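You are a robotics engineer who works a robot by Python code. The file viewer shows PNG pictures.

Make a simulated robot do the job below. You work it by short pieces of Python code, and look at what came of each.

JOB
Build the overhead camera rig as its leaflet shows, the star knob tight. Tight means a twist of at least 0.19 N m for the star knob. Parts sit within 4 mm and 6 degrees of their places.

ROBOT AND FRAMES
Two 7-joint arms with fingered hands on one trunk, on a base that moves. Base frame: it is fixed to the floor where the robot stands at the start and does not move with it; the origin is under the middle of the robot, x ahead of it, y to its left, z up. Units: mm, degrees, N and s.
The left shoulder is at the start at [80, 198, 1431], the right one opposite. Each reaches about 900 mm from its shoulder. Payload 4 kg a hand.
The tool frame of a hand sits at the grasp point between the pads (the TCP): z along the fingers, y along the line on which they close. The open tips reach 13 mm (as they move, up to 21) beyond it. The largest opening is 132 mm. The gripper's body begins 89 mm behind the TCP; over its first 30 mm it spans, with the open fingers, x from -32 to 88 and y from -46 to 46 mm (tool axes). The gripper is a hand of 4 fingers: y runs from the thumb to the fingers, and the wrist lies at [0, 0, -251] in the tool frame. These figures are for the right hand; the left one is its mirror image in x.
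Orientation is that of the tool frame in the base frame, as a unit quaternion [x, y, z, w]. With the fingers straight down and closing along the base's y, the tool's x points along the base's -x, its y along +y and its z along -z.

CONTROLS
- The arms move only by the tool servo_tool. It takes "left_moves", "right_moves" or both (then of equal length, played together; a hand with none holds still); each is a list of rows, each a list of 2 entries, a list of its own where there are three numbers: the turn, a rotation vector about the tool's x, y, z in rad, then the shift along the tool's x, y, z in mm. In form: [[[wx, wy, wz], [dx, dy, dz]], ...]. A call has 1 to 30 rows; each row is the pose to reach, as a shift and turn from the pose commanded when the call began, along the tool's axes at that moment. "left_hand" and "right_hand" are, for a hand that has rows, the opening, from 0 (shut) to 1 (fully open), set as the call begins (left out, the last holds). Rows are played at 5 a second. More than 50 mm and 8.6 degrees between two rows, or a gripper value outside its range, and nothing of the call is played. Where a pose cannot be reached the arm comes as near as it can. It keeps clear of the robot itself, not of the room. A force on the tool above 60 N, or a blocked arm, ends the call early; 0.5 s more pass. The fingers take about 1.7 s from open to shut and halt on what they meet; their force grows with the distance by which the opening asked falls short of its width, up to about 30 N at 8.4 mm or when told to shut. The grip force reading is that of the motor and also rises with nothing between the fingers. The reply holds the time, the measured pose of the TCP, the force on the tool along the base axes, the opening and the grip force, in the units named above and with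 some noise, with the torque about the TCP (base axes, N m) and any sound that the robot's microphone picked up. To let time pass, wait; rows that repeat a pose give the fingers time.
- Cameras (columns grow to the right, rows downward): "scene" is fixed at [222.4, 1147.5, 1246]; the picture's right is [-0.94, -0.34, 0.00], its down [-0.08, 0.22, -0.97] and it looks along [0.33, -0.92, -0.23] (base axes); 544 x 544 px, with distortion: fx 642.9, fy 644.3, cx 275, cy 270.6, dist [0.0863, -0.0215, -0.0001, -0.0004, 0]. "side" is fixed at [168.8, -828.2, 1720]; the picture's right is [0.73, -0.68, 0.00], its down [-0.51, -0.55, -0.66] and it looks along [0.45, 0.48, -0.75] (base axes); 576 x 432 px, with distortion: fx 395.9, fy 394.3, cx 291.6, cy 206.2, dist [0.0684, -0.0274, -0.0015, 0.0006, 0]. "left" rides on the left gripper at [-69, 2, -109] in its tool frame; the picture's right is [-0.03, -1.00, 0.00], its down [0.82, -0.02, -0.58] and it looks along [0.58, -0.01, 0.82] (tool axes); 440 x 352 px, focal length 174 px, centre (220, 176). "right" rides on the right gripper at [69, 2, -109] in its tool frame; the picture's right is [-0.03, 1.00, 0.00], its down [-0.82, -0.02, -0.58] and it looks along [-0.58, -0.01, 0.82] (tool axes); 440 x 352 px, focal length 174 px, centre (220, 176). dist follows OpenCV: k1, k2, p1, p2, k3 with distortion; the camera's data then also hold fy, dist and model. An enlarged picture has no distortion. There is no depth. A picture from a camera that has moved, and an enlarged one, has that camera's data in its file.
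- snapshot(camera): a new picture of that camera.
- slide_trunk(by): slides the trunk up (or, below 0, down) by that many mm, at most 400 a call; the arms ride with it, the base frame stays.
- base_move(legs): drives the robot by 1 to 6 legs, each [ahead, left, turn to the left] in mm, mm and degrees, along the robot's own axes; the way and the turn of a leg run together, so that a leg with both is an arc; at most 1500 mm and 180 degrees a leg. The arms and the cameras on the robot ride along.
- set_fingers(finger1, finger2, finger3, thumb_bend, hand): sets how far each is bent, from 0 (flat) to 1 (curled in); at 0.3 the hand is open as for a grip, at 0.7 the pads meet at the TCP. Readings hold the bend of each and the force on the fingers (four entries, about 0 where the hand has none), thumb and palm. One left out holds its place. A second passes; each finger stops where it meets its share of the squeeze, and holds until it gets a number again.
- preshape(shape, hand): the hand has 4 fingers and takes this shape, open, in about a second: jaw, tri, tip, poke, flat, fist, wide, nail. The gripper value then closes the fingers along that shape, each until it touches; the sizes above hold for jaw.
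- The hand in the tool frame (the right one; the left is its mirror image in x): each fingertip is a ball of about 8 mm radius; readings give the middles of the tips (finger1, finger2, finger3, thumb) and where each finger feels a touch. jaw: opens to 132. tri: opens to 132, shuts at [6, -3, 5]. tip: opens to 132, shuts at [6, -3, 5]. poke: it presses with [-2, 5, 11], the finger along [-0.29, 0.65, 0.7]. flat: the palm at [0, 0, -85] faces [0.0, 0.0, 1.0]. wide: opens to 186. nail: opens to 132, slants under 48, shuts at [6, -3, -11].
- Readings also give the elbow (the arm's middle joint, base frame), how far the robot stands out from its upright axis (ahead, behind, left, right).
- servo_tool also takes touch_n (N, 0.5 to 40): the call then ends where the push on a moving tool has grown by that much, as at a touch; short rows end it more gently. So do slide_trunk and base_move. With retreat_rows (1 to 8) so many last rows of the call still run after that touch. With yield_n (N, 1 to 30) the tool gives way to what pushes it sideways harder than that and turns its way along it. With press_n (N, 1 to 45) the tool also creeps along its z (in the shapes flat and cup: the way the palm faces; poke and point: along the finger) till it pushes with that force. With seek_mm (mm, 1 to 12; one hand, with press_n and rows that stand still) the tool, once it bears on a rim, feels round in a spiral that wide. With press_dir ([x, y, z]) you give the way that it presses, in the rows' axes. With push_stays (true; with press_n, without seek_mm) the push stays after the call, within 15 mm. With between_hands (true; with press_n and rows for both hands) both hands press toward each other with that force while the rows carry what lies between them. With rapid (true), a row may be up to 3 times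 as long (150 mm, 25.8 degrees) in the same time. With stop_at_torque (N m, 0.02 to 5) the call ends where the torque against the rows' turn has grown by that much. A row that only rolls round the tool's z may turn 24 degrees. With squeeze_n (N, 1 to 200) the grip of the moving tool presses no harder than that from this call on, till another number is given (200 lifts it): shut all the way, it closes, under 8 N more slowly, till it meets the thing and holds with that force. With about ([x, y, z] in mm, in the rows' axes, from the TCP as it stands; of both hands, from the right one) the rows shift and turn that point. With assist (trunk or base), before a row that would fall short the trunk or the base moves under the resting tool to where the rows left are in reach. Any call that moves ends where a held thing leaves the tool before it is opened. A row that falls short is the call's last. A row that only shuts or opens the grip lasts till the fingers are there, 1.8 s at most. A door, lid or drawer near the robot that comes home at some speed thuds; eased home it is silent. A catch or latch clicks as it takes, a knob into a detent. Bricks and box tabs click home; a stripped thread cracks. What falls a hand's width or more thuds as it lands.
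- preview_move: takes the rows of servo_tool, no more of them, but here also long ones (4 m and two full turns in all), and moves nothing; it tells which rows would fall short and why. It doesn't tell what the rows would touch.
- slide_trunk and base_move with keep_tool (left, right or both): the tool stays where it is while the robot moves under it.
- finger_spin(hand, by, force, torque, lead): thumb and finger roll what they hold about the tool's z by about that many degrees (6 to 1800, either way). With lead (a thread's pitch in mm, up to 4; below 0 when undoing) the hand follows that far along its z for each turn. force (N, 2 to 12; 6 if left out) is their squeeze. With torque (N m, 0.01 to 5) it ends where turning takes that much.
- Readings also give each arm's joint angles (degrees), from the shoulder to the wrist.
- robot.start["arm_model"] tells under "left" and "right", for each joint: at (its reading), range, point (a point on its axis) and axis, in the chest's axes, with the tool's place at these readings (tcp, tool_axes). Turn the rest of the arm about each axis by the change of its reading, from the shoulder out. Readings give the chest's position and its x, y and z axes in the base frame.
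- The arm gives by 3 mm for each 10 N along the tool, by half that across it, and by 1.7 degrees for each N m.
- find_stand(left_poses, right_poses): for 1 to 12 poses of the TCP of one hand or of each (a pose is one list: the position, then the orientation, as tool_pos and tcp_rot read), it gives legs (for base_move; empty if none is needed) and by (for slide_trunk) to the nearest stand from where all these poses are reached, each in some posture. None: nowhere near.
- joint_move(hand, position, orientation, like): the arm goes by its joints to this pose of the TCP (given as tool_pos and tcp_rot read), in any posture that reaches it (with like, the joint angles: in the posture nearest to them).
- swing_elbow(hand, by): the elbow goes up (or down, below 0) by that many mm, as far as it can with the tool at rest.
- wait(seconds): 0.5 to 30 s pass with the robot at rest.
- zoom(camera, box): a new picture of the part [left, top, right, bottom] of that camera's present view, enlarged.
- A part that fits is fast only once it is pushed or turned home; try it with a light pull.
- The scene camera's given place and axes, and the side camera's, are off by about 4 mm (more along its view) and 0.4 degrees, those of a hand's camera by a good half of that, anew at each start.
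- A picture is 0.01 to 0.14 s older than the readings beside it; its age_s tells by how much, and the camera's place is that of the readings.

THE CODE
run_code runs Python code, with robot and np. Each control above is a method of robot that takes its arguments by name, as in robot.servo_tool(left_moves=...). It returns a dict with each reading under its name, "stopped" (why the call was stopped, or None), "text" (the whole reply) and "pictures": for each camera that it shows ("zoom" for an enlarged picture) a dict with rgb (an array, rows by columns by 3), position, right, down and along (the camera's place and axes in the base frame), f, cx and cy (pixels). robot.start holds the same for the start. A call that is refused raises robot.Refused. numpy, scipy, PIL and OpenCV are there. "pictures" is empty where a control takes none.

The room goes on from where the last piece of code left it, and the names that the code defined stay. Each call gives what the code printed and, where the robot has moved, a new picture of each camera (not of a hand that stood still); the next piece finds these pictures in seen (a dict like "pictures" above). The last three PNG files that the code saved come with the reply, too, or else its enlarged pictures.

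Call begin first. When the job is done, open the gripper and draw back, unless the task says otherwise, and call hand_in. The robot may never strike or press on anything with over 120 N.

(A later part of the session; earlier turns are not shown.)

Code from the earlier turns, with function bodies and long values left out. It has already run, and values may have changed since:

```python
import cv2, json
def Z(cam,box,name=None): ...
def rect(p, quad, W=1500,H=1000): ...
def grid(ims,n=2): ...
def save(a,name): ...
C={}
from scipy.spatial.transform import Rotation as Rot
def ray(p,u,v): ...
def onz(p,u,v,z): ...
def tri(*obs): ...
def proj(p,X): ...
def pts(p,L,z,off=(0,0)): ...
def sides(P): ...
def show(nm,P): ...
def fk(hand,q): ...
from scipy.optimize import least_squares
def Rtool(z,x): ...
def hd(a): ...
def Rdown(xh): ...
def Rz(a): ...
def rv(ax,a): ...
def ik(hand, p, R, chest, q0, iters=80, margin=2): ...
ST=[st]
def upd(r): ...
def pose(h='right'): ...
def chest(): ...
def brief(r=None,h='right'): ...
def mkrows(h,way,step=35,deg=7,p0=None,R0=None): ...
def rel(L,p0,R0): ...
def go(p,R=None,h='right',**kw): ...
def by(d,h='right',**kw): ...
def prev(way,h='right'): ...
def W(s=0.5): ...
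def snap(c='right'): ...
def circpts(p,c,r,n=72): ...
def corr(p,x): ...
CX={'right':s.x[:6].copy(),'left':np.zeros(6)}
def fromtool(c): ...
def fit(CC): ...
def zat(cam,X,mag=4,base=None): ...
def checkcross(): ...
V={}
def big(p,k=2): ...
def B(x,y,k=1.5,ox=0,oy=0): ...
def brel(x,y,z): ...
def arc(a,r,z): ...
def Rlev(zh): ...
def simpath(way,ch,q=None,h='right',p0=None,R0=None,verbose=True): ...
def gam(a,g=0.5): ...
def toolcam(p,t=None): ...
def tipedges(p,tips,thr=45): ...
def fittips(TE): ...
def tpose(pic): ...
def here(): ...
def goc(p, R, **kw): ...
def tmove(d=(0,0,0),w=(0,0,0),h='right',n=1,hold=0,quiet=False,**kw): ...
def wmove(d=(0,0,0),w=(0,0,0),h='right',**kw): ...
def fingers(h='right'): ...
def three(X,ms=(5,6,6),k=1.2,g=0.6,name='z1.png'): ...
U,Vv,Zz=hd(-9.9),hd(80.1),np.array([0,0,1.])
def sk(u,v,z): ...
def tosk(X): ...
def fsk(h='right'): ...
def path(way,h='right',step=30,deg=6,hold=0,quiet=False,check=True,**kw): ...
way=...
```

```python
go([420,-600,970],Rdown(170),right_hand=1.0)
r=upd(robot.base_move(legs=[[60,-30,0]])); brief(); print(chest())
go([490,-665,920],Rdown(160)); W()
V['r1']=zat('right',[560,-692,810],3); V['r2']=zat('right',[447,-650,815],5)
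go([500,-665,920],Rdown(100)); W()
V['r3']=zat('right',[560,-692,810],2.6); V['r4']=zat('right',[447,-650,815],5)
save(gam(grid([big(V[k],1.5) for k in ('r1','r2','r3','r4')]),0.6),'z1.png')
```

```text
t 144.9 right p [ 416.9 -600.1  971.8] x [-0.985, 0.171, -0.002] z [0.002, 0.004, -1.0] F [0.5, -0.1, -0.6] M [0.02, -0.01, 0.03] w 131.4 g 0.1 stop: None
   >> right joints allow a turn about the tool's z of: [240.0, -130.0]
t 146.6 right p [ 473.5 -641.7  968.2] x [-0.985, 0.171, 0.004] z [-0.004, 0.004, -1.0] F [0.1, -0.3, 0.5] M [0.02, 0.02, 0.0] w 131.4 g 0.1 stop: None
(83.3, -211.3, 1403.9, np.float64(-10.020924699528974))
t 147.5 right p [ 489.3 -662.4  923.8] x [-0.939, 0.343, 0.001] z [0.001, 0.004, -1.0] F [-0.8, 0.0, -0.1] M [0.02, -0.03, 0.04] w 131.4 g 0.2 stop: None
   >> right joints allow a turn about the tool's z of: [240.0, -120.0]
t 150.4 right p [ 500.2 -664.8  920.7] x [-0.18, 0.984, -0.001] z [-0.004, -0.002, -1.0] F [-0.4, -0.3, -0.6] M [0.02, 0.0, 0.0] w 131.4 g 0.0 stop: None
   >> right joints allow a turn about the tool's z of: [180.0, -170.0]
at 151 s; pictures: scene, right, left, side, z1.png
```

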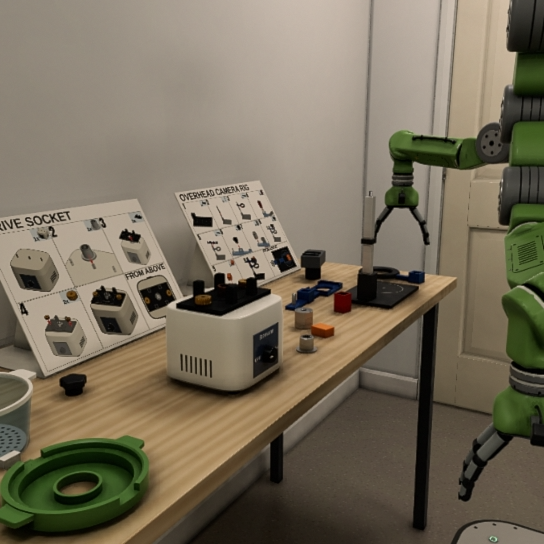

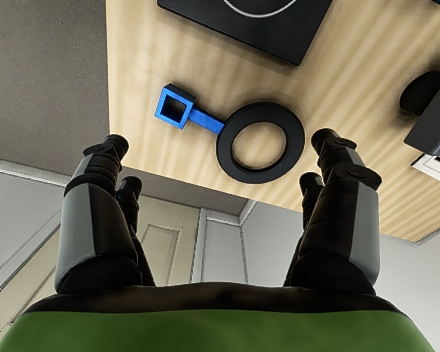

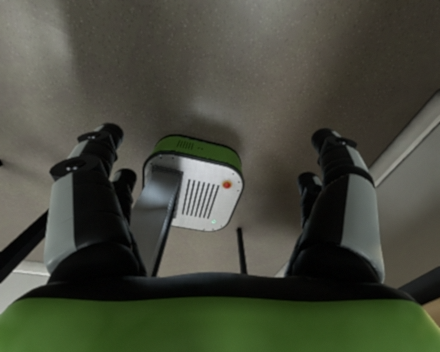

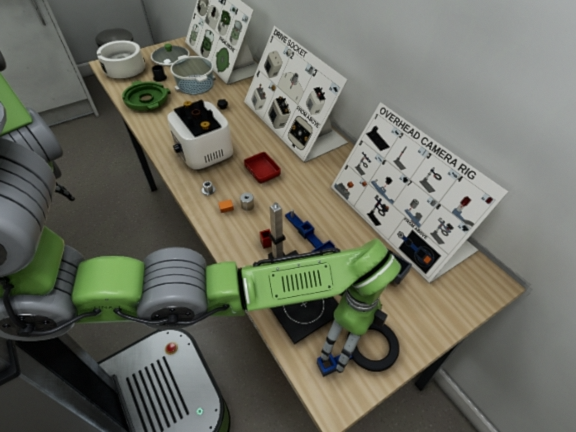

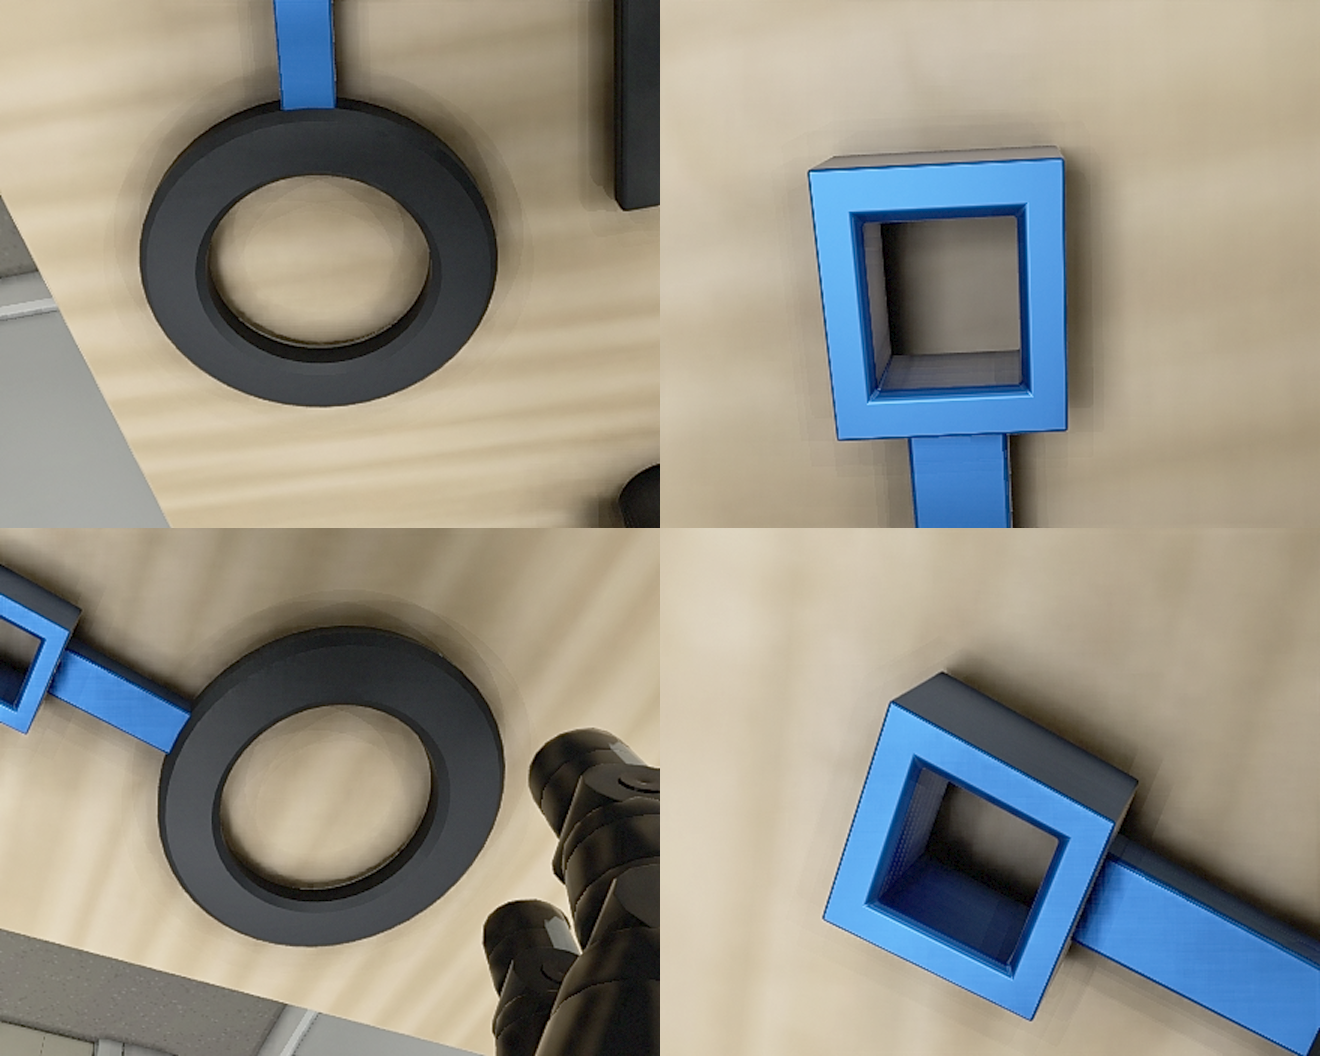

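```python
o2=[B(*x,ox=660) for x in [(808,171),(1064,157),(1067,430),(838,440)]]
o4=[B(*x,ox=660,oy=528) for x in [(823,918),(891,701),(1114,823),(1031,1020)]]
Pq=[tri((V['r2'],*a),(V['r4'],*b)) for a,b in zip(o2,o4)]; print(Pq)
zs=np.mean([p[0][2] for p in Pq])
show('r2',pts(V['r2'],o2,zs)); show('r4',pts(V['r4'],o4,zs))
show('chamf',pts(V['r2'],[B(*x,ox=660) for x in [(848,212),(1027,202),(1033,394),(868,402)]],zs))
show('hole',pts(V['r2'],[B(*x,ox=660) for x in [(864,223),(1017,215),(1023,385),(878,391)]],zs-1.5))
print('bottom corner',tri((V['r2'],*B(1057,145,ox=660)),(V['r4'],*B(944,672,ox=660,oy=528))))
print('arm end',tri((V['r1'],*B(283,109)),(V['r3'],*B(171,753,oy=528))),tri((V['r1'],*B(335,107)),(V['r3'],*B(190,714,oy=528))))
def fitc(P):
    s=least_squares(lambda y:np.linalg.norm(P[:,:2]-y[:2],axis=1)-y[2],np.r_[P.mean(0)[:2],50]); return np.round(s.x,1),round(float(np.std(s.fun)),2)
for z in (811,814):
    print(z,'outer',fitc(pts(V['r1'],[B(*x) for x in [(140,255),(497,255),(325,406),(200,367),(440,366)]],z)), fitc(pts(V['r3'],[B(*x,oy=528) for x in [(159,812),(504,762),(310,946),(200,904),(440,891)]],z)))
    print(z,'inner',fitc(pts(V['r1'],[B(*x) for x in [(318,175),(208,255),(431,250),(250,193),(385,190)]],z)))
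```

```text
[(array([ 426. , -666.3,  831.3]), array([0.1, 0.1])), (array([ 436.9, -635. ,  831.4]), array([0.2, 0.2])), (array([ 468.1, -646.1,  831.6]), array([0.2, 0.2])), (array([ 457.2, -677.3,  831.3]), array([0.2, 0.2]))]
r2 c [ 447.  -656.   831.4] sides [33.2 33.2 33.  33. ] ang [  70.9  -19.6 -109.4  160.7]
r4 c [ 447.2 -656.3  831.4] sides [33.1 33.1 33.  33.1] ang [  70.6  -19.6 -109.3  160.5]
chamf c [ 446.9 -656.1  831.4] sides [23.6 23.4 23.5 23.3] ang [  71.   -19.2 -109.2  161.2]
hole c [ 447.2 -656.   829.9] sides [20.4 20.9 20.7 20.7] ang [  70.8  -19.2 -109.6  160.1]
bottom corner (array([ 437. , -635. ,  800.9]), array([0.4, 0.4]))
arm end (array([ 502.1, -683.8,  811.8]), array([0.5, 0.5])) (array([ 506. , -669. ,  814.7]), array([0.4, 0.4]))
811 outer (array([ 560.6, -696.2,   59.8]), 0.11) (array([ 560.3, -697. ,   60. ]), 0.72)
811 inner (array([ 561. , -695.8,   38.2]), 0.25)
814 outer (array([ 558.8, -695.4,   58.9]), 0.11) (array([ 559.3, -695.6,   59.1]), 0.71)
814 inner (array([ 559.1, -695. ,   37.7]), 0.25)
at 151 s; pictures: none, as the robot has not moved
```

```python
ringc=np.array([560.3,-696.2,0])
path([([520,-680,920],Rdown(175)),([560.3,-696.2,900],Rdown(250.6))],step=30,deg=7)
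r=upd(robot.slide_trunk(by=-45))
go([560.3,-696.2,845],Rdown(250.6)); W(); brief(); print(here()[0]); print(ST[0]['right_joint angles']); fingers()
V['r5']=zat('right',[560,-696,810],1.6); V['r6']=zat('right',[470,-665,815],3)
save(gam(grid([big(V[k],1.5) for k in ('r5','r6')]),0.6),'z1.png')
```

```text
t 156.3 right p [ 561.9 -697.3  900.9] x [-0.336, -0.942, -0.003] z [0.003, 0.002, -1.0] F [0.9, 0.7, 0.5] M [0.0, 0.01, 0.03] w 131.4 g 0.1 stop: None
   >> right joints allow a turn about the tool's z of: [330.0, -20.0]
t 158.1 right p [ 560.6 -696.7  845.4] x [-0.336, -0.942, 0.004] z [-0.002, -0.004, -1.0] F [0.2, -0.2, -0.2] M [0.03, 0.03, 0.0] w 131.4 g 0.0 stop: None
   >> right joints allow a turn about the tool's z of: [330.0, -10.0]
t 158.6 right p [ 560.5 -696.7  845.2] x [-0.336, -0.942, 0.004] z [0.001, -0.004, -1.0] F [0.07, 0.14, 0.34] M [-0.01, 0.0, -0.04] w 131.4 g 0.0 stop: None
[ 561.9 -697.2  846.2]
[22.7, 19.7, 33.7, 37.2, 35.5, -110.1, -157.5]
tips [[17.9, 73.8, 4.9], [-17.8, 73.8, 6.2], [-17.7, -73.8, 5.0], [18.0, -73.3, 5.1]] ff [0.0, 0.0, 0.1, 0.0, 0.0, 0.0] bend [0.3, 0.3, 0.3, 0.3] w 131.4
at 159 s; pictures: scene, right, left, side, z1.png
```

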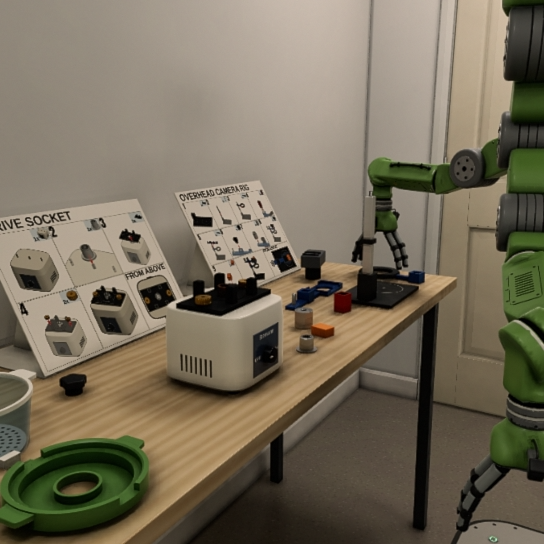

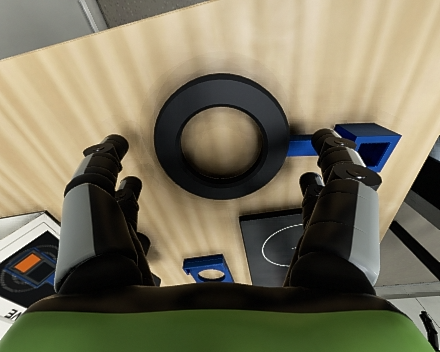

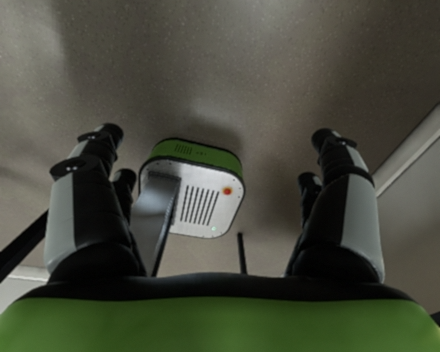

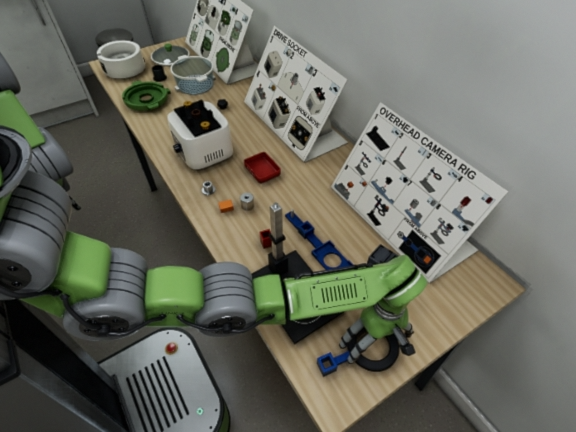

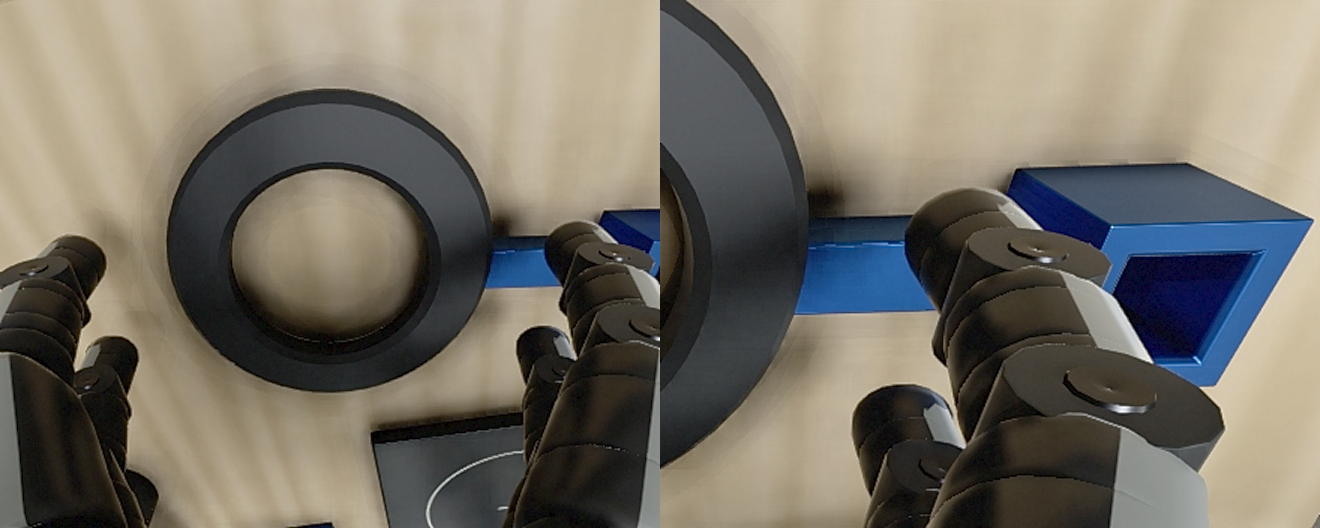

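```python
q=toolcam(V['r6'])
for z in (13.5,14.5,15.5):
    P=pts(q,[B(*x,ox=660) for x in [(1111,223),(1313,219),(1215,385)]],z); print(z,P.round(1).tolist(),sides(P)[:2])
print('arm',pts(q,[B(*x,ox=660) for x in [(810,248),(905,244),(797,314),(935,310)]],32).round(1).tolist())
q=toolcam(V['r5'])
for z in (33,35): print(fitc(pts(q,[B(*x) for x in [(167,240),(492,236),(332,392),(215,349),(445,349)]],z)))
```

```text
13.5 [[16.5, 102.8, 13.5], [16.2, 135.8, 13.5], [-16.6, 136.0, 13.5]] [32.9 32.8]
14.5 [[16.1, 103.6, 14.5], [15.8, 136.8, 14.5], [-17.3, 137.1, 14.5]] [33.2 33.1]
15.5 [[15.6, 104.5, 15.5], [15.4, 137.9, 15.5], [-18.0, 138.2, 15.5]] [33.5 33.3]
arm [[5.1, 61.9, 32.0], [5.4, 80.0, 32.0], [-9.4, 62.1, 32.0], [-9.3, 90.0, 32.0]]
(array([-2.5,  2.3, 59.9]), 0.26)
(array([-3.5,  2.3, 60.7]), 0.27)
at 159 s; pictures: none, as the robot has not moved
```

```python
tmove([-0.7,1.5,20],n=4,quiet=True,touch_n=3); print(fsk())
r=tmove([0,0,14],n=10,touch_n=2.5); W(); brief(); fingers()
V['r6']=zat('right',[490,-670,815],2.5); V['r7']=zat('side',[520,-680,815],5)
save(gam(grid([big(V[k],1.5) for k in ('r6','r7')]),0.6),'z1.png')
```

```text
pos [  76.9 -288.8  826. ] F [0.3, 0.2, -0.1] M [0.02, 0.01, -0.01]
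t 162.1 right p [ 559.5 -695.3  812.7] x [-0.336, -0.942, 0.004] z [-0.002, -0.004, -1.0] F [-0.5, -0.2, 1.5] M [0.0, 0.0, 0.0] w 131.4 g 0.1 stop: None
   >> right joints allow a turn about the tool's z of: [340.0, -10.0]
t 162.6 right p [ 559.4 -695.3  812.7] x [-0.336, -0.942, 0.004] z [-0.002, -0.004, -1.0] F [0.33, 0.49, 1.24] M [0.04, 0.01, 0.0] w 131.4 g 0.1 stop: None
tips [[17.9, 73.8, 4.9], [-18.5, 73.4, 4.8], [-17.7, -73.8, 5.0], [18.0, -73.3, 5.1]] ff [0.1, 0.4, 0.1, 0.0, 0.2, 0.0] bend [0.3, 0.3, 0.3, 0.3] w 131.4
at 163 s; pictures: scene, right, side, z1.png
```

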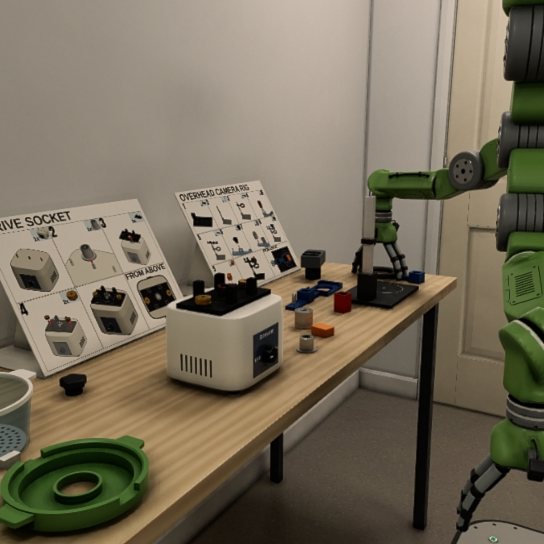

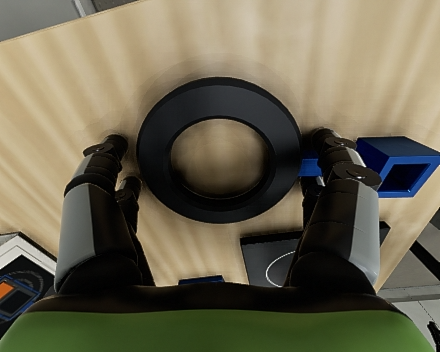

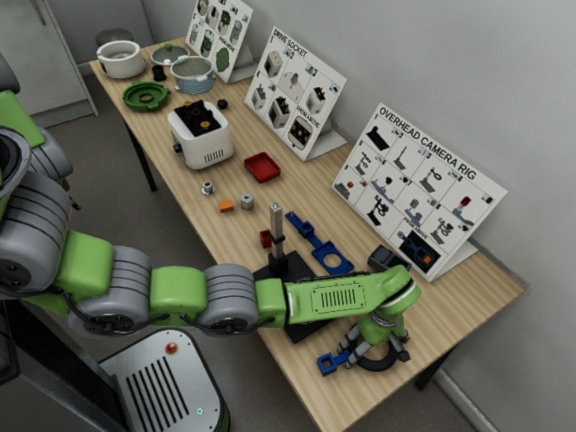

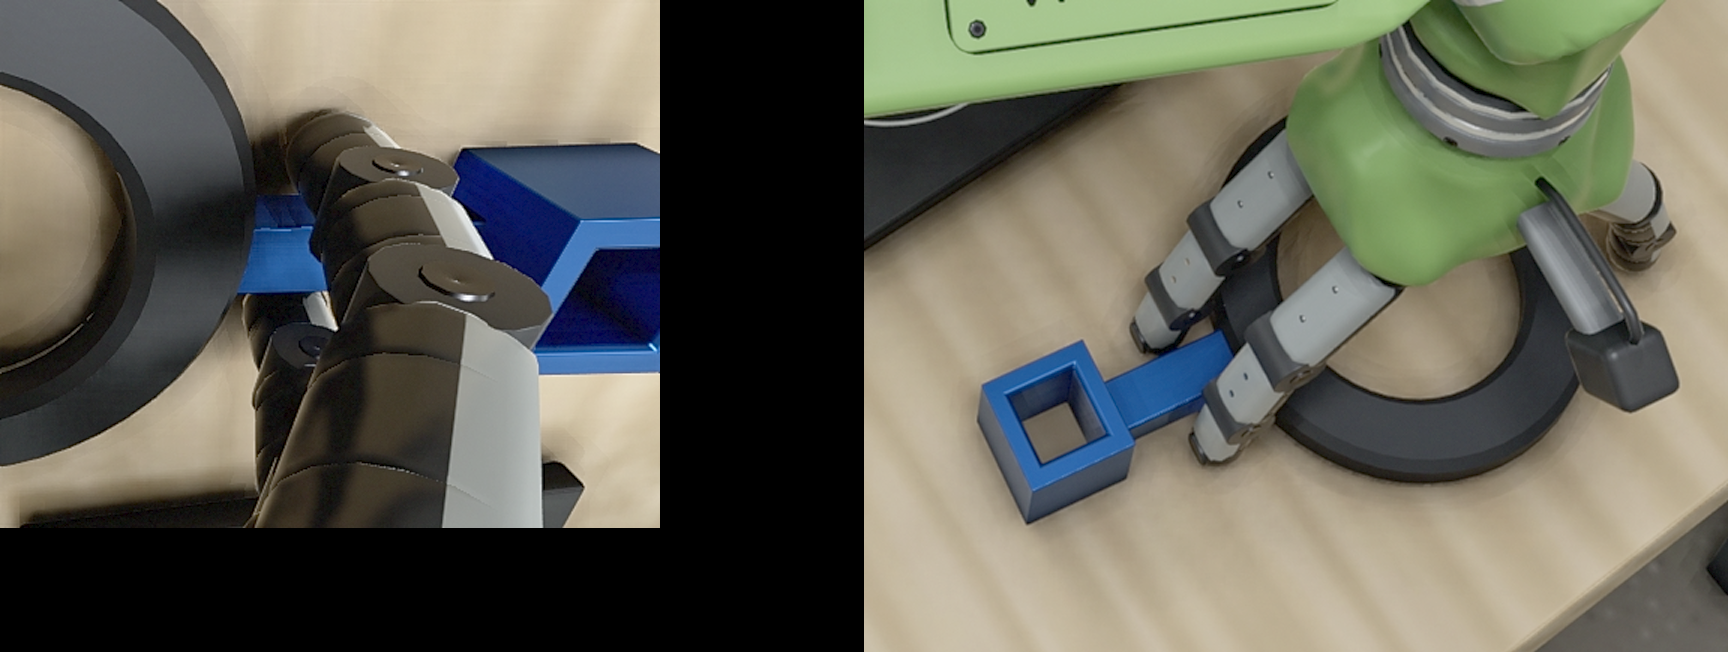

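```python
tmove([0,0,-1.8],hold=1,quiet=True); print(fsk())
tmove(hold=4,right_hand=0.0,squeeze_n=22); fingers(); print(fsk())
wmove([0,0,25],n=5); W(); print(fsk()); fingers()
V['r6']=zat('right',pose()[0]+pose()[1]@[0,110,-10],2.8); V['r7']=zat('scene',[500,-680,840],7)
save(gam(grid([big(V[k],1.5) for k in ('r6','r7')]),0.6),'z1.png')
```

```text
pos [  75.8 -290.1  814.4] F [0.2, -0.3, -0.5] M [-0.02, 0.03, 0.0]
t 165.0 right p [ 560.6 -694.2  813.6] x [-0.336, -0.942, 0.004] z [0.001, -0.004, -1.0] F [-0.25, 0.27, -0.11] M [-0.05, 0.01, 0.01] w 109.1 g 21.9 stop: None
   >> right joints allow a turn about the tool's z of: [340.0, -10.0]
tips [[18.0, 60.0, 5.8], [-17.3, 60.3, 5.5], [-17.7, -63.3, 5.9], [18.8, -63.0, 6.0]] ff [20.4, 20.1, 19.3, 0.1, 18.2, 0.0] bend [0.39, 0.38, 0.36, 0.37] w 109.1
pos [  77.6 -289.5  813.6] F [-0.3, 0.2, -0.1] M [-0.05, 0.0, 0.01]
t 166.4 right p [ 558.8 -695.4  839.4] x [-0.337, -0.941, 0.001] z [0.004, -0.002, -1.0] F [-0.3, 1.0, -1.1] M [-0.04, -0.05, 0.01] w 109.0 g 22.1 stop: None
   >> right joints allow a turn about the tool's z of: [330.0, -10.0]
pos [  76.1 -291.1  839.1] F [-0.1, 0.2, -1.6] M [-0.01, -0.03, 0.0]
tips [[18.0, 60.0, 5.8], [-17.3, 60.3, 5.5], [-17.6, -62.7, 6.2], [18.8, -63.0, 6.0]] ff [21.3, 20.6, 19.5, 0.1, 19.6, 0.1] bend [0.38, 0.38, 0.36, 0.37] w 108.7
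at 167 s; pictures: scene, right, side, z1.png
```

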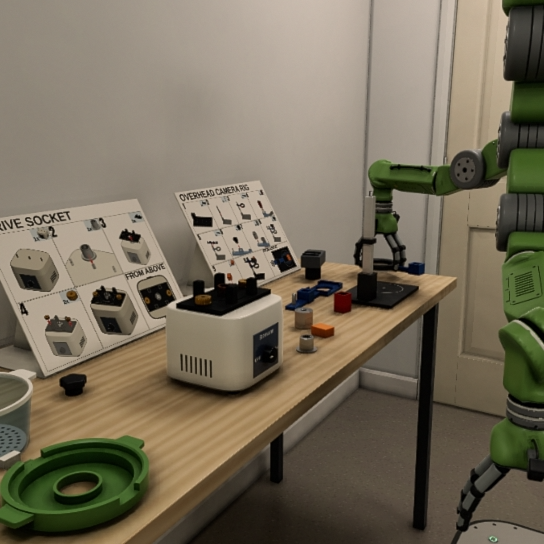

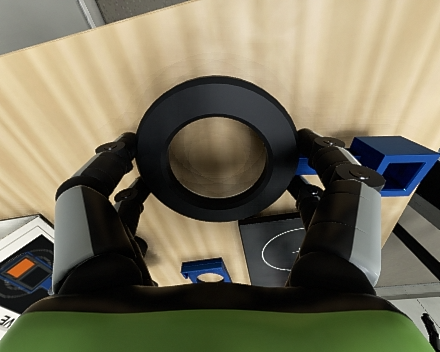

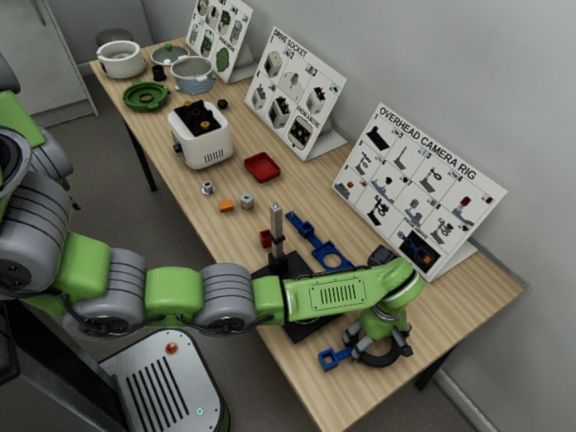

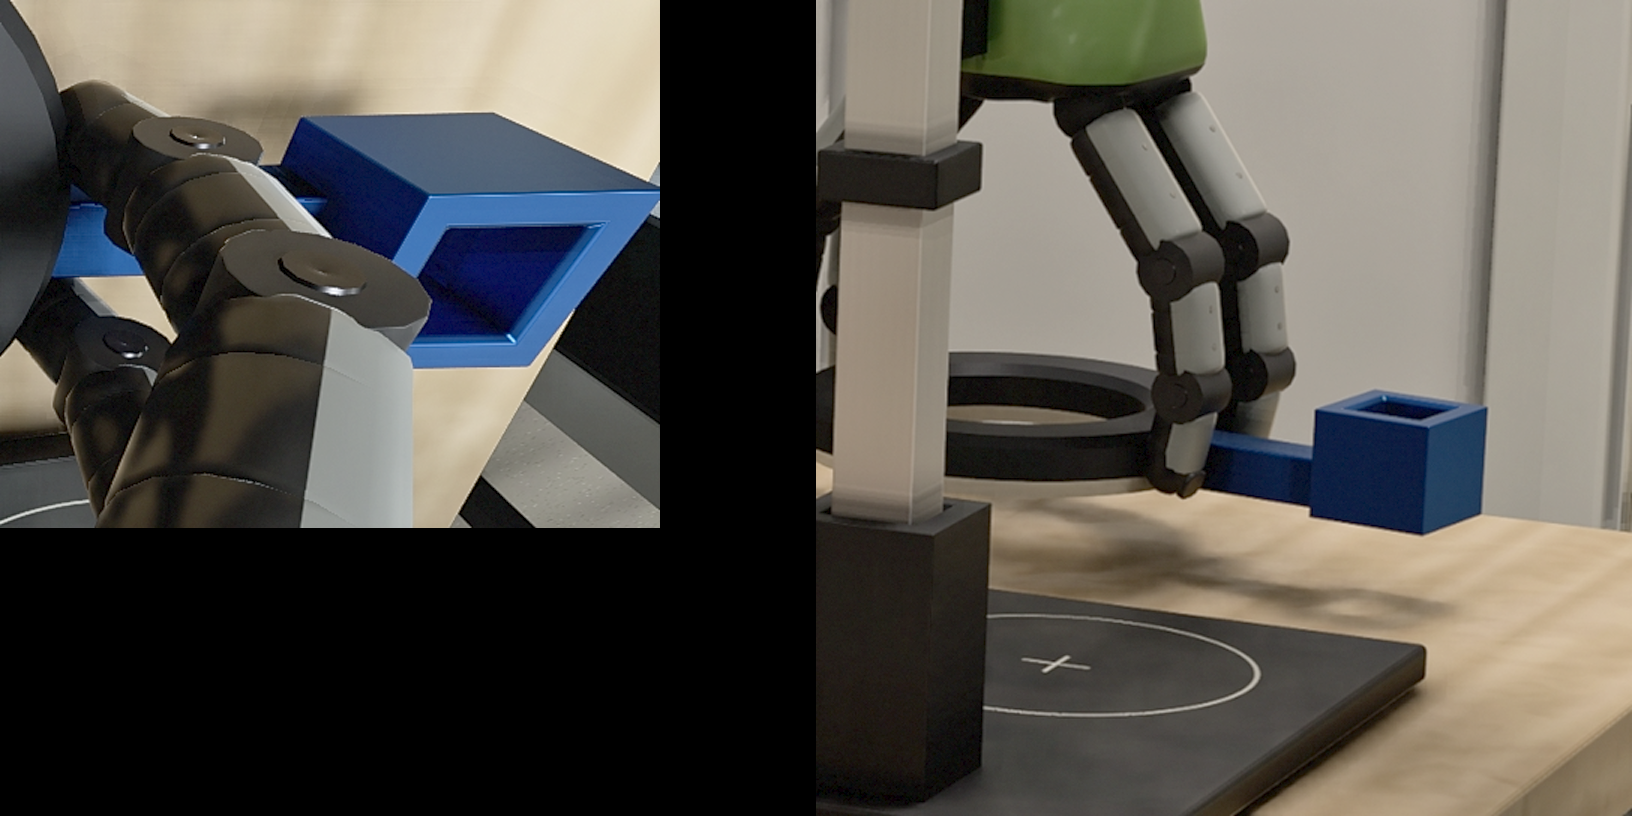

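```python
def pnp(obs,x0,prior=None):
    # obs: (pic, uv, model point); x=(t,rotvec deg)
    def res(x):
        R=Rot.from_rotvec(np.radians(x[3:6])).as_matrix()
        o=np.concatenate([proj(p,x[:3]+R@np.array(X,float))-uv for p,uv,X in obs])
        return o if prior is None else np.r_[o,(x-x0)/np.array(prior)]
    s=least_squares(res,np.array(x0,float)); print('pnp',np.round(s.x,2).tolist(),'rms px',round(float(np.sqrt((s.fun**2).mean())),2)); return s.x
q=toolcam(V['r6']); h_=16.5
ob=[(q,B(428,197),(h_,-h_,-30)),(q,B(661,188),(h_,h_,-30)),(q,B(529,366),(-h_,h_,-30)),(q,B(303,117),(h_,-h_,0)),(q,B(494,113),(h_,h_,0))]
xs=pnp(ob,np.array([0,118,12,0,0,0.]),[9,9,9,1,1,1])
r=upd(robot.slide_trunk(by=70)); print(chest())
way=[([545,-670,1000],Rdown(250)),([520,-620,1060],Rdown(170.1)),([515,-600,1108],Rdown(170.1))]
prev(way+[(sk(0,-118,1108),Rdown(170.1)),(sk(0,-118,970),Rdown(170.1))])
```

```text
pnp [-1.58, 120.23, 15.65, -1.36, -0.18, -0.32] rms px 0.96
(80.5, -207.6, 1428.4, np.float64(-10.014285778898447))
every row is in reach
right fingertips at the last pose, as now bent (base frame): [[506.0, -450.0, 964.0], [541.0, -456.0, 964.0], [521.0, -578.0, 964.0], [484.0, -571.0, 964.0]]
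at 168 s; pictures: scene, right, left, side
```

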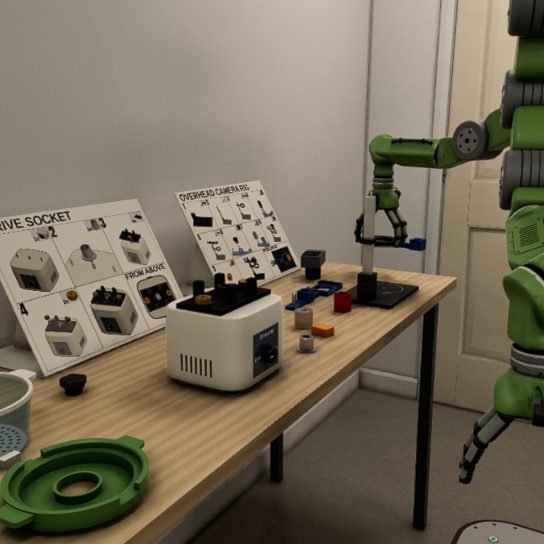

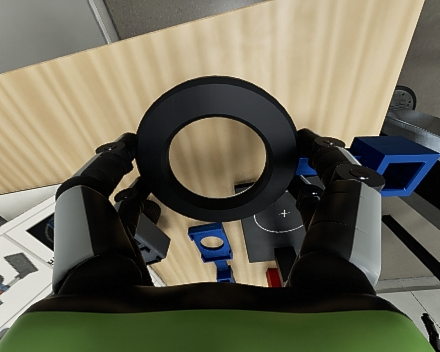

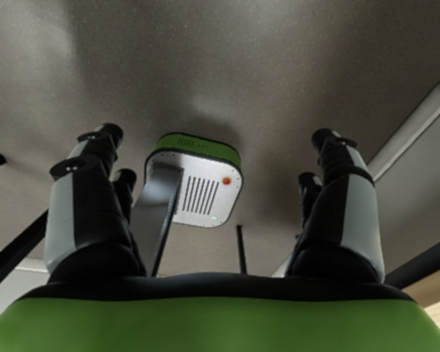

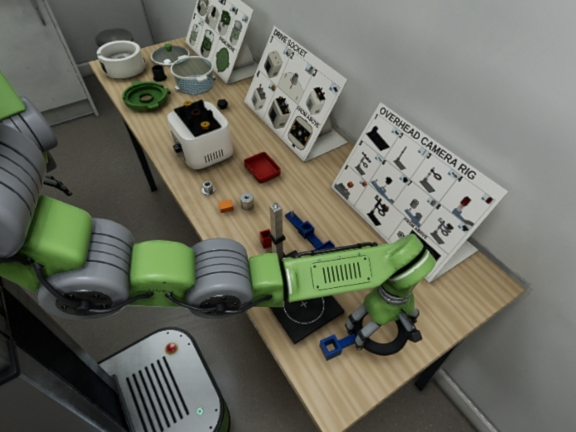

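```python
path(way,step=25,deg=5)
go(sk(-1,-119,1106),Rdown(170.1),step=15); W(); print(fsk()); print(ST[0]['right_joint angles'])
T=three(sk(0,0,1090),(2.8,7,7))
```

```text
t 173.5 right p [ 515.6 -599.7 1107.9] x [-0.986, 0.165, -0.0] z [-0.0, -0.004, -1.0] F [-0.3, -0.6, -1.0] M [-0.01, 0.0, 0.01] w 108.7 g 22.5 stop: None
   >> right joints allow a turn about the tool's z of: [220.0, -140.0]
t 175.3 right p [ 512.5 -512.3 1107.1] x [-0.985, 0.175, 0.0] z [0.0, 0.002, -1.0] F [0.5, -0.7, -1.2] M [-0.04, -0.01, -0.02] w 108.7 g 22.1 stop: None
   >> right joints allow a turn about the tool's z of: [190.0, -150.0]
pos [  -1.  -118.6 1107.3] F [-0.2, -0.0, -1.6] M [-0.02, 0.03, 0.03]
[4.3, -20.8, 96.1, 41.6, 70.5, -159.6, -23.9]
at 176 s; pictures: scene, right, side, z1.png
```

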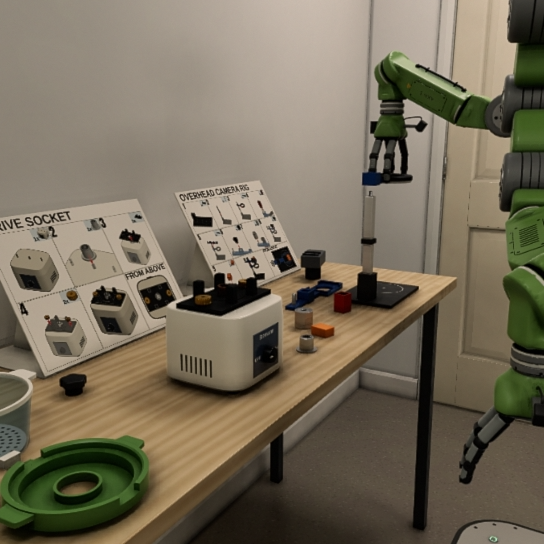

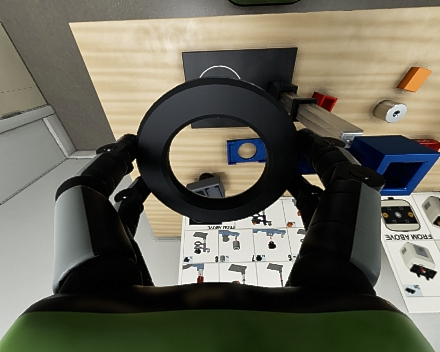

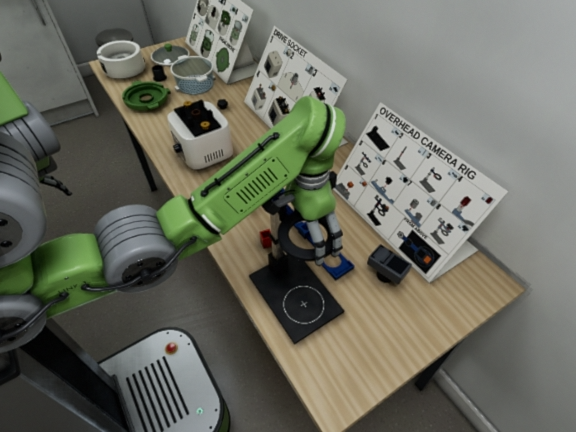

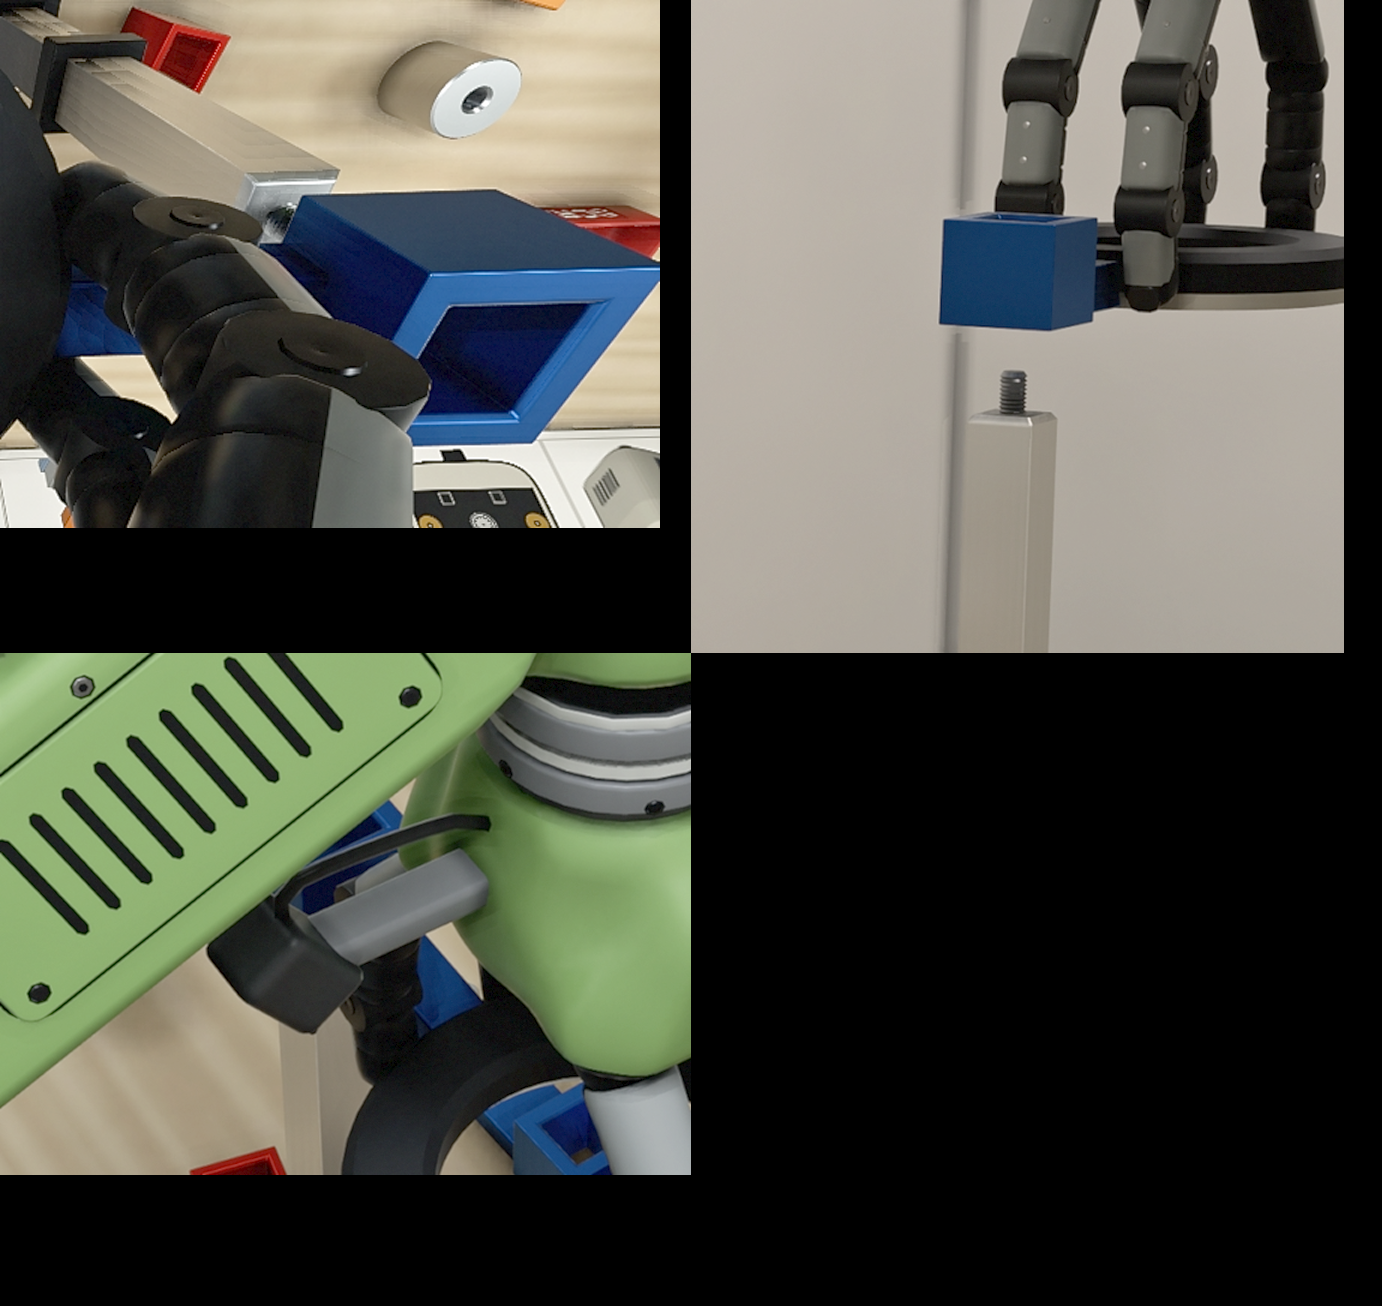

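```python
Rsk=np.column_stack([U,Vv,Zz])
def skcam(p):
    q=dict(p); q['position']=tosk(p['position'])
    for k in ('right','down','along'): q[k]=Rsk.T@np.array(p[k])
    return q
def joint(obsA,obsB,xA,xB,prB=(1,1,3,.3,.3,.3),prA=(9,9,9,2,2,2)):
    # obs: (pic, uv, model pt); pictures with 'tool' get a common small pose correction
    xA=np.array(xA,float); xB=np.array(xB,float)
    def res(x):
        o=[]
        for ob,y in ((obsA,x[:6]),(obsB,x[6:12])):
            R=Rot.from_rotvec(np.radians(y[3:])).as_matrix()
            for p,uv,X in ob:
                q=skcam(corr(p,x[12:18]) if 'tool' in p else p)
                o+=list((proj(q,y[:3]+R@np.array(X,float))-uv)/0.8)
        return np.r_[o,(x[:6]-xA)/np.array(prA),(x[6:12]-xB)/np.array(prB),x[12:15]/1.5,x[15:18]/0.15]
    s=least_squares(res,np.r_[xA,xB,np.zeros(6)]); n=2*(len(obsA)+len(obsB))
    print('A',np.round(s.x[:6],2).tolist(),'\nB',np.round(s.x[6:12],2).tolist(),'\ncam',np.round(s.x[12:],2).tolist(),'rms',round(float(np.sqrt((s.fun[:n]**2).mean()))*0.8,2))
    C=np.linalg.inv(s.jac.T@s.jac); D=np.zeros((6,18)); D[:,:6]=np.eye(6); D[:,6:12]=-np.eye(6)
    print('A-B',np.round(s.x[:6]-s.x[6:12],2).tolist(),'sd',np.round(np.sqrt(np.diag(D@C@D.T)),2).tolist()); return s.x
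def Sc(x,y): return B(x,y,1.2,691)
def Sd(x,y): return B(x,y,1.2,0,653)
h_=16.5
oA=[(T[1],Sc(944,218),(h_,h_,30)),(T[1],Sc(1057,222),(-h_,h_,30)),(T[1],Sc(1097,219),(-h_,-h_,30)),(T[1],Sc(939,324),(h_,h_,0)),(T[1],Sc(1052,331),(-h_,h_,0)),(T[1],Sc(1093,322),(-h_,-h_,0)),
(T[0],B(430,273),(-h_,-h_,30)),(T[0],B(662,266),(-h_,h_,30)),(T[0],B(533,442),(h_,h_,30)),(T[0],B(304,195),(-h_,-h_,0)),(T[0],B(498,190),(-h_,h_,0))]
oB=[(T[1],Sc(967,422),(9.8,9.8,0)),(T[1],Sc(1033,426),(-9.8,9.8,0)),(T[1],Sc(1057,421),(-9.8,-9.8,0)),(T[0],B(244,176),(-9.8,-9.8,0)),(T[0],B(337,170),(-9.8,9.8,0))]
x=joint(oA,oB,[0,0,1091,0,0,0],[-0.2,0.5,1064,0,0,0])
```

```text
A [-1.05, 0.19, 1093.42, 1.84, -0.05, 0.4] 
B [-0.95, 0.71, 1065.53, 0.13, -0.06, 0.18] 
cam [-1.32, -0.31, -3.25, 0.03, -0.02, 0.0] rms 0.98
A-B [-0.1, -0.52, 27.89, 1.71, 0.01, 0.22] sd [0.16, 0.26, 0.18, 0.37, 0.36, 0.36]
at 176 s; pictures: none, as the robot has not moved
```

```python
def overlay(p,polys,k=2,g=0.6):
    im=gam(big(p,k),g).copy()
    for P,col in polys:
        uv=np.array([(proj(p,X)+0.5)*k-0.5 for X in P])
        cv2.polylines(im,[np.round(uv*16).astype(np.int32)],False,col,1,cv2.LINE_AA,4)
    return im
def circ(c,r,n=60): return np.array([np.array(c,float)+r*hd(a) for a in np.linspace(0,360,n+1)])
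def sq(h,z,h2=None):
    h2=h if h2 is None else h2
    return np.array([[h,h2,z],[-h,h2,z],[-h,-h2,z],[h,-h2,z],[h,h2,z]],float)
def ringmodel(t,R):
    return [(P@R.T+t,c) for P,c in [(sq(16.5,0),(255,0,0)),(sq(16.5,30),(255,0,0)),(circ([0,-119.5,3],59.5),(0,255,0)),(circ([0,-119.5,15],56),(255,255,0))]]
a=zat('scene',sk(0,-70,1100),7.5)
im1=overlay(a,ringmodel(sk(-1.05,0.19,1093.4),Rsk),2)[330:760]
c0=corr(C['base'],CX['scene'])
im2=overlay(c0,ringmodel(np.array([447.1,-656.1,801.4]),Rz(70.6)),2)[250:650]
save(np.vstack([im1,im2]),'z1.png')
```

```text
at 176 s; pictures: z1.png
```

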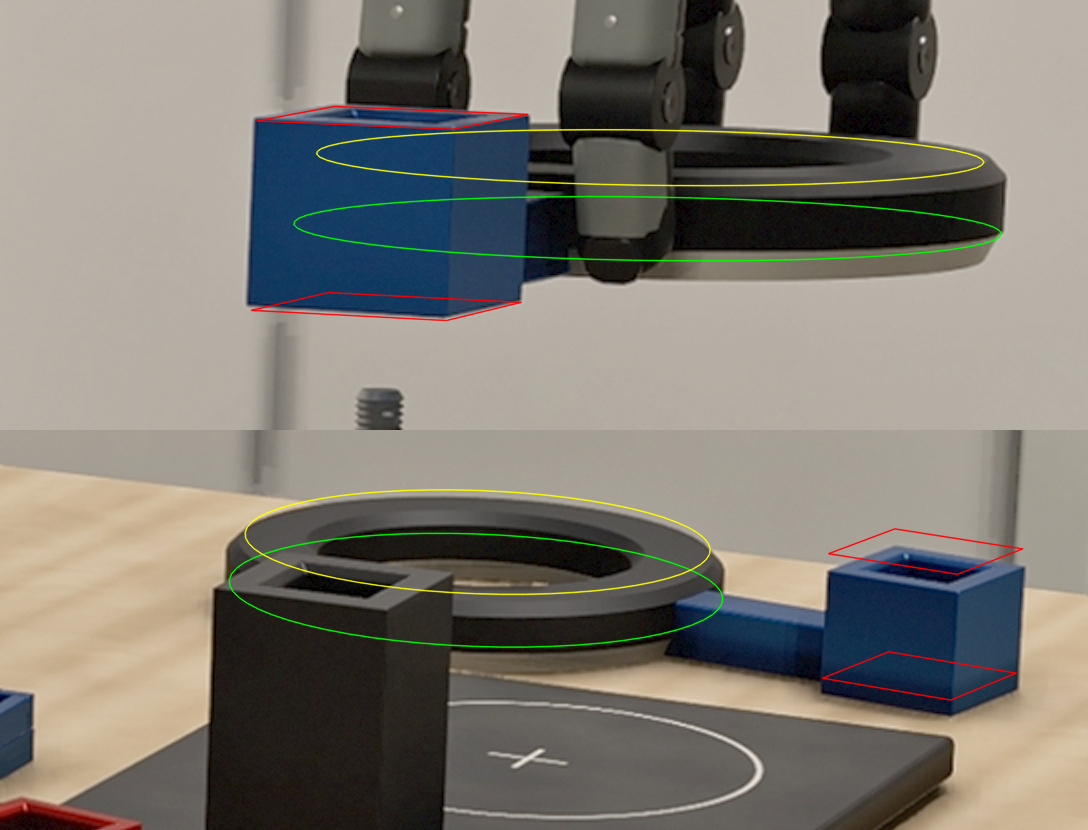

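```python
a=zat('scene',sk(0,-110,1103),10)
im=gam(big(a,2.5),0.55)[480:900]
save(im,'z1.png'); RA=a
```

```text
at 176 s; pictures: z1.png
```

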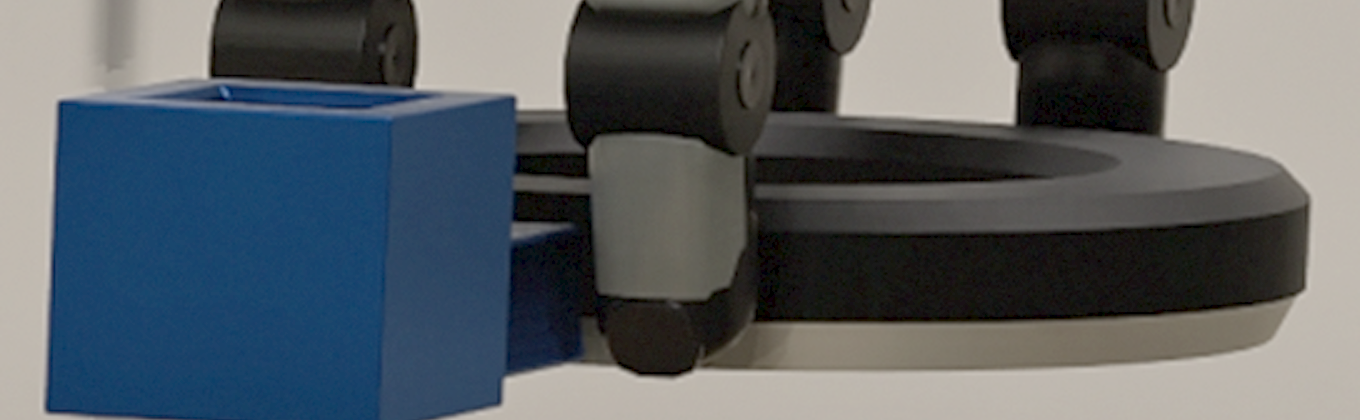

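```python
oA2=[(p,uv,(X[0]*16.8/16.5,X[1]*16.8/16.5,X[2]*28.6/30)) for p,uv,X in oA]
x=joint(oA2,oB,[0,0,1091,0,0,0],[-0.2,0.5,1064,0,0,0],prA=(9,9,9,.3,.3,2))
wmove(-(x[0]-x[6])*U-(x[1]-x[7])*Vv+[0,0,-22],n=5,touch_n=3); W(); print(fsk())
T=three(sk(0,0,1075),(2.8,9,7))
```

```text
A [-0.88, -0.28, 1094.27, 0.57, -0.23, 0.45] 
B [-0.99, 0.79, 1065.53, 0.12, -0.07, 0.17] 
cam [-0.83, -0.73, -2.29, -0.01, 0.06, 0.01] rms 1.27
A-B [0.12, -1.07, 28.74, 0.45, -0.16, 0.29] sd [0.15, 0.25, 0.18, 0.34, 0.34, 0.36]
t 177.3 right p [ 512.5 -511.5 1085.2] x [-0.985, 0.175, 0.0] z [0.0, 0.002, -1.0] F [-0.6, -0.3, -1.7] M [-0.06, 0.02, 0.02] w 108.7 g 22.0 stop: None
   >> right joints allow a turn about the tool's z of: [200.0, -150.0]
pos [  -1.3 -117.8 1085.3] F [0.2, 0.2, -2.0] M [-0.04, 0.02, 0.04]
at 178 s; pictures: scene, right, side, z1.png
```

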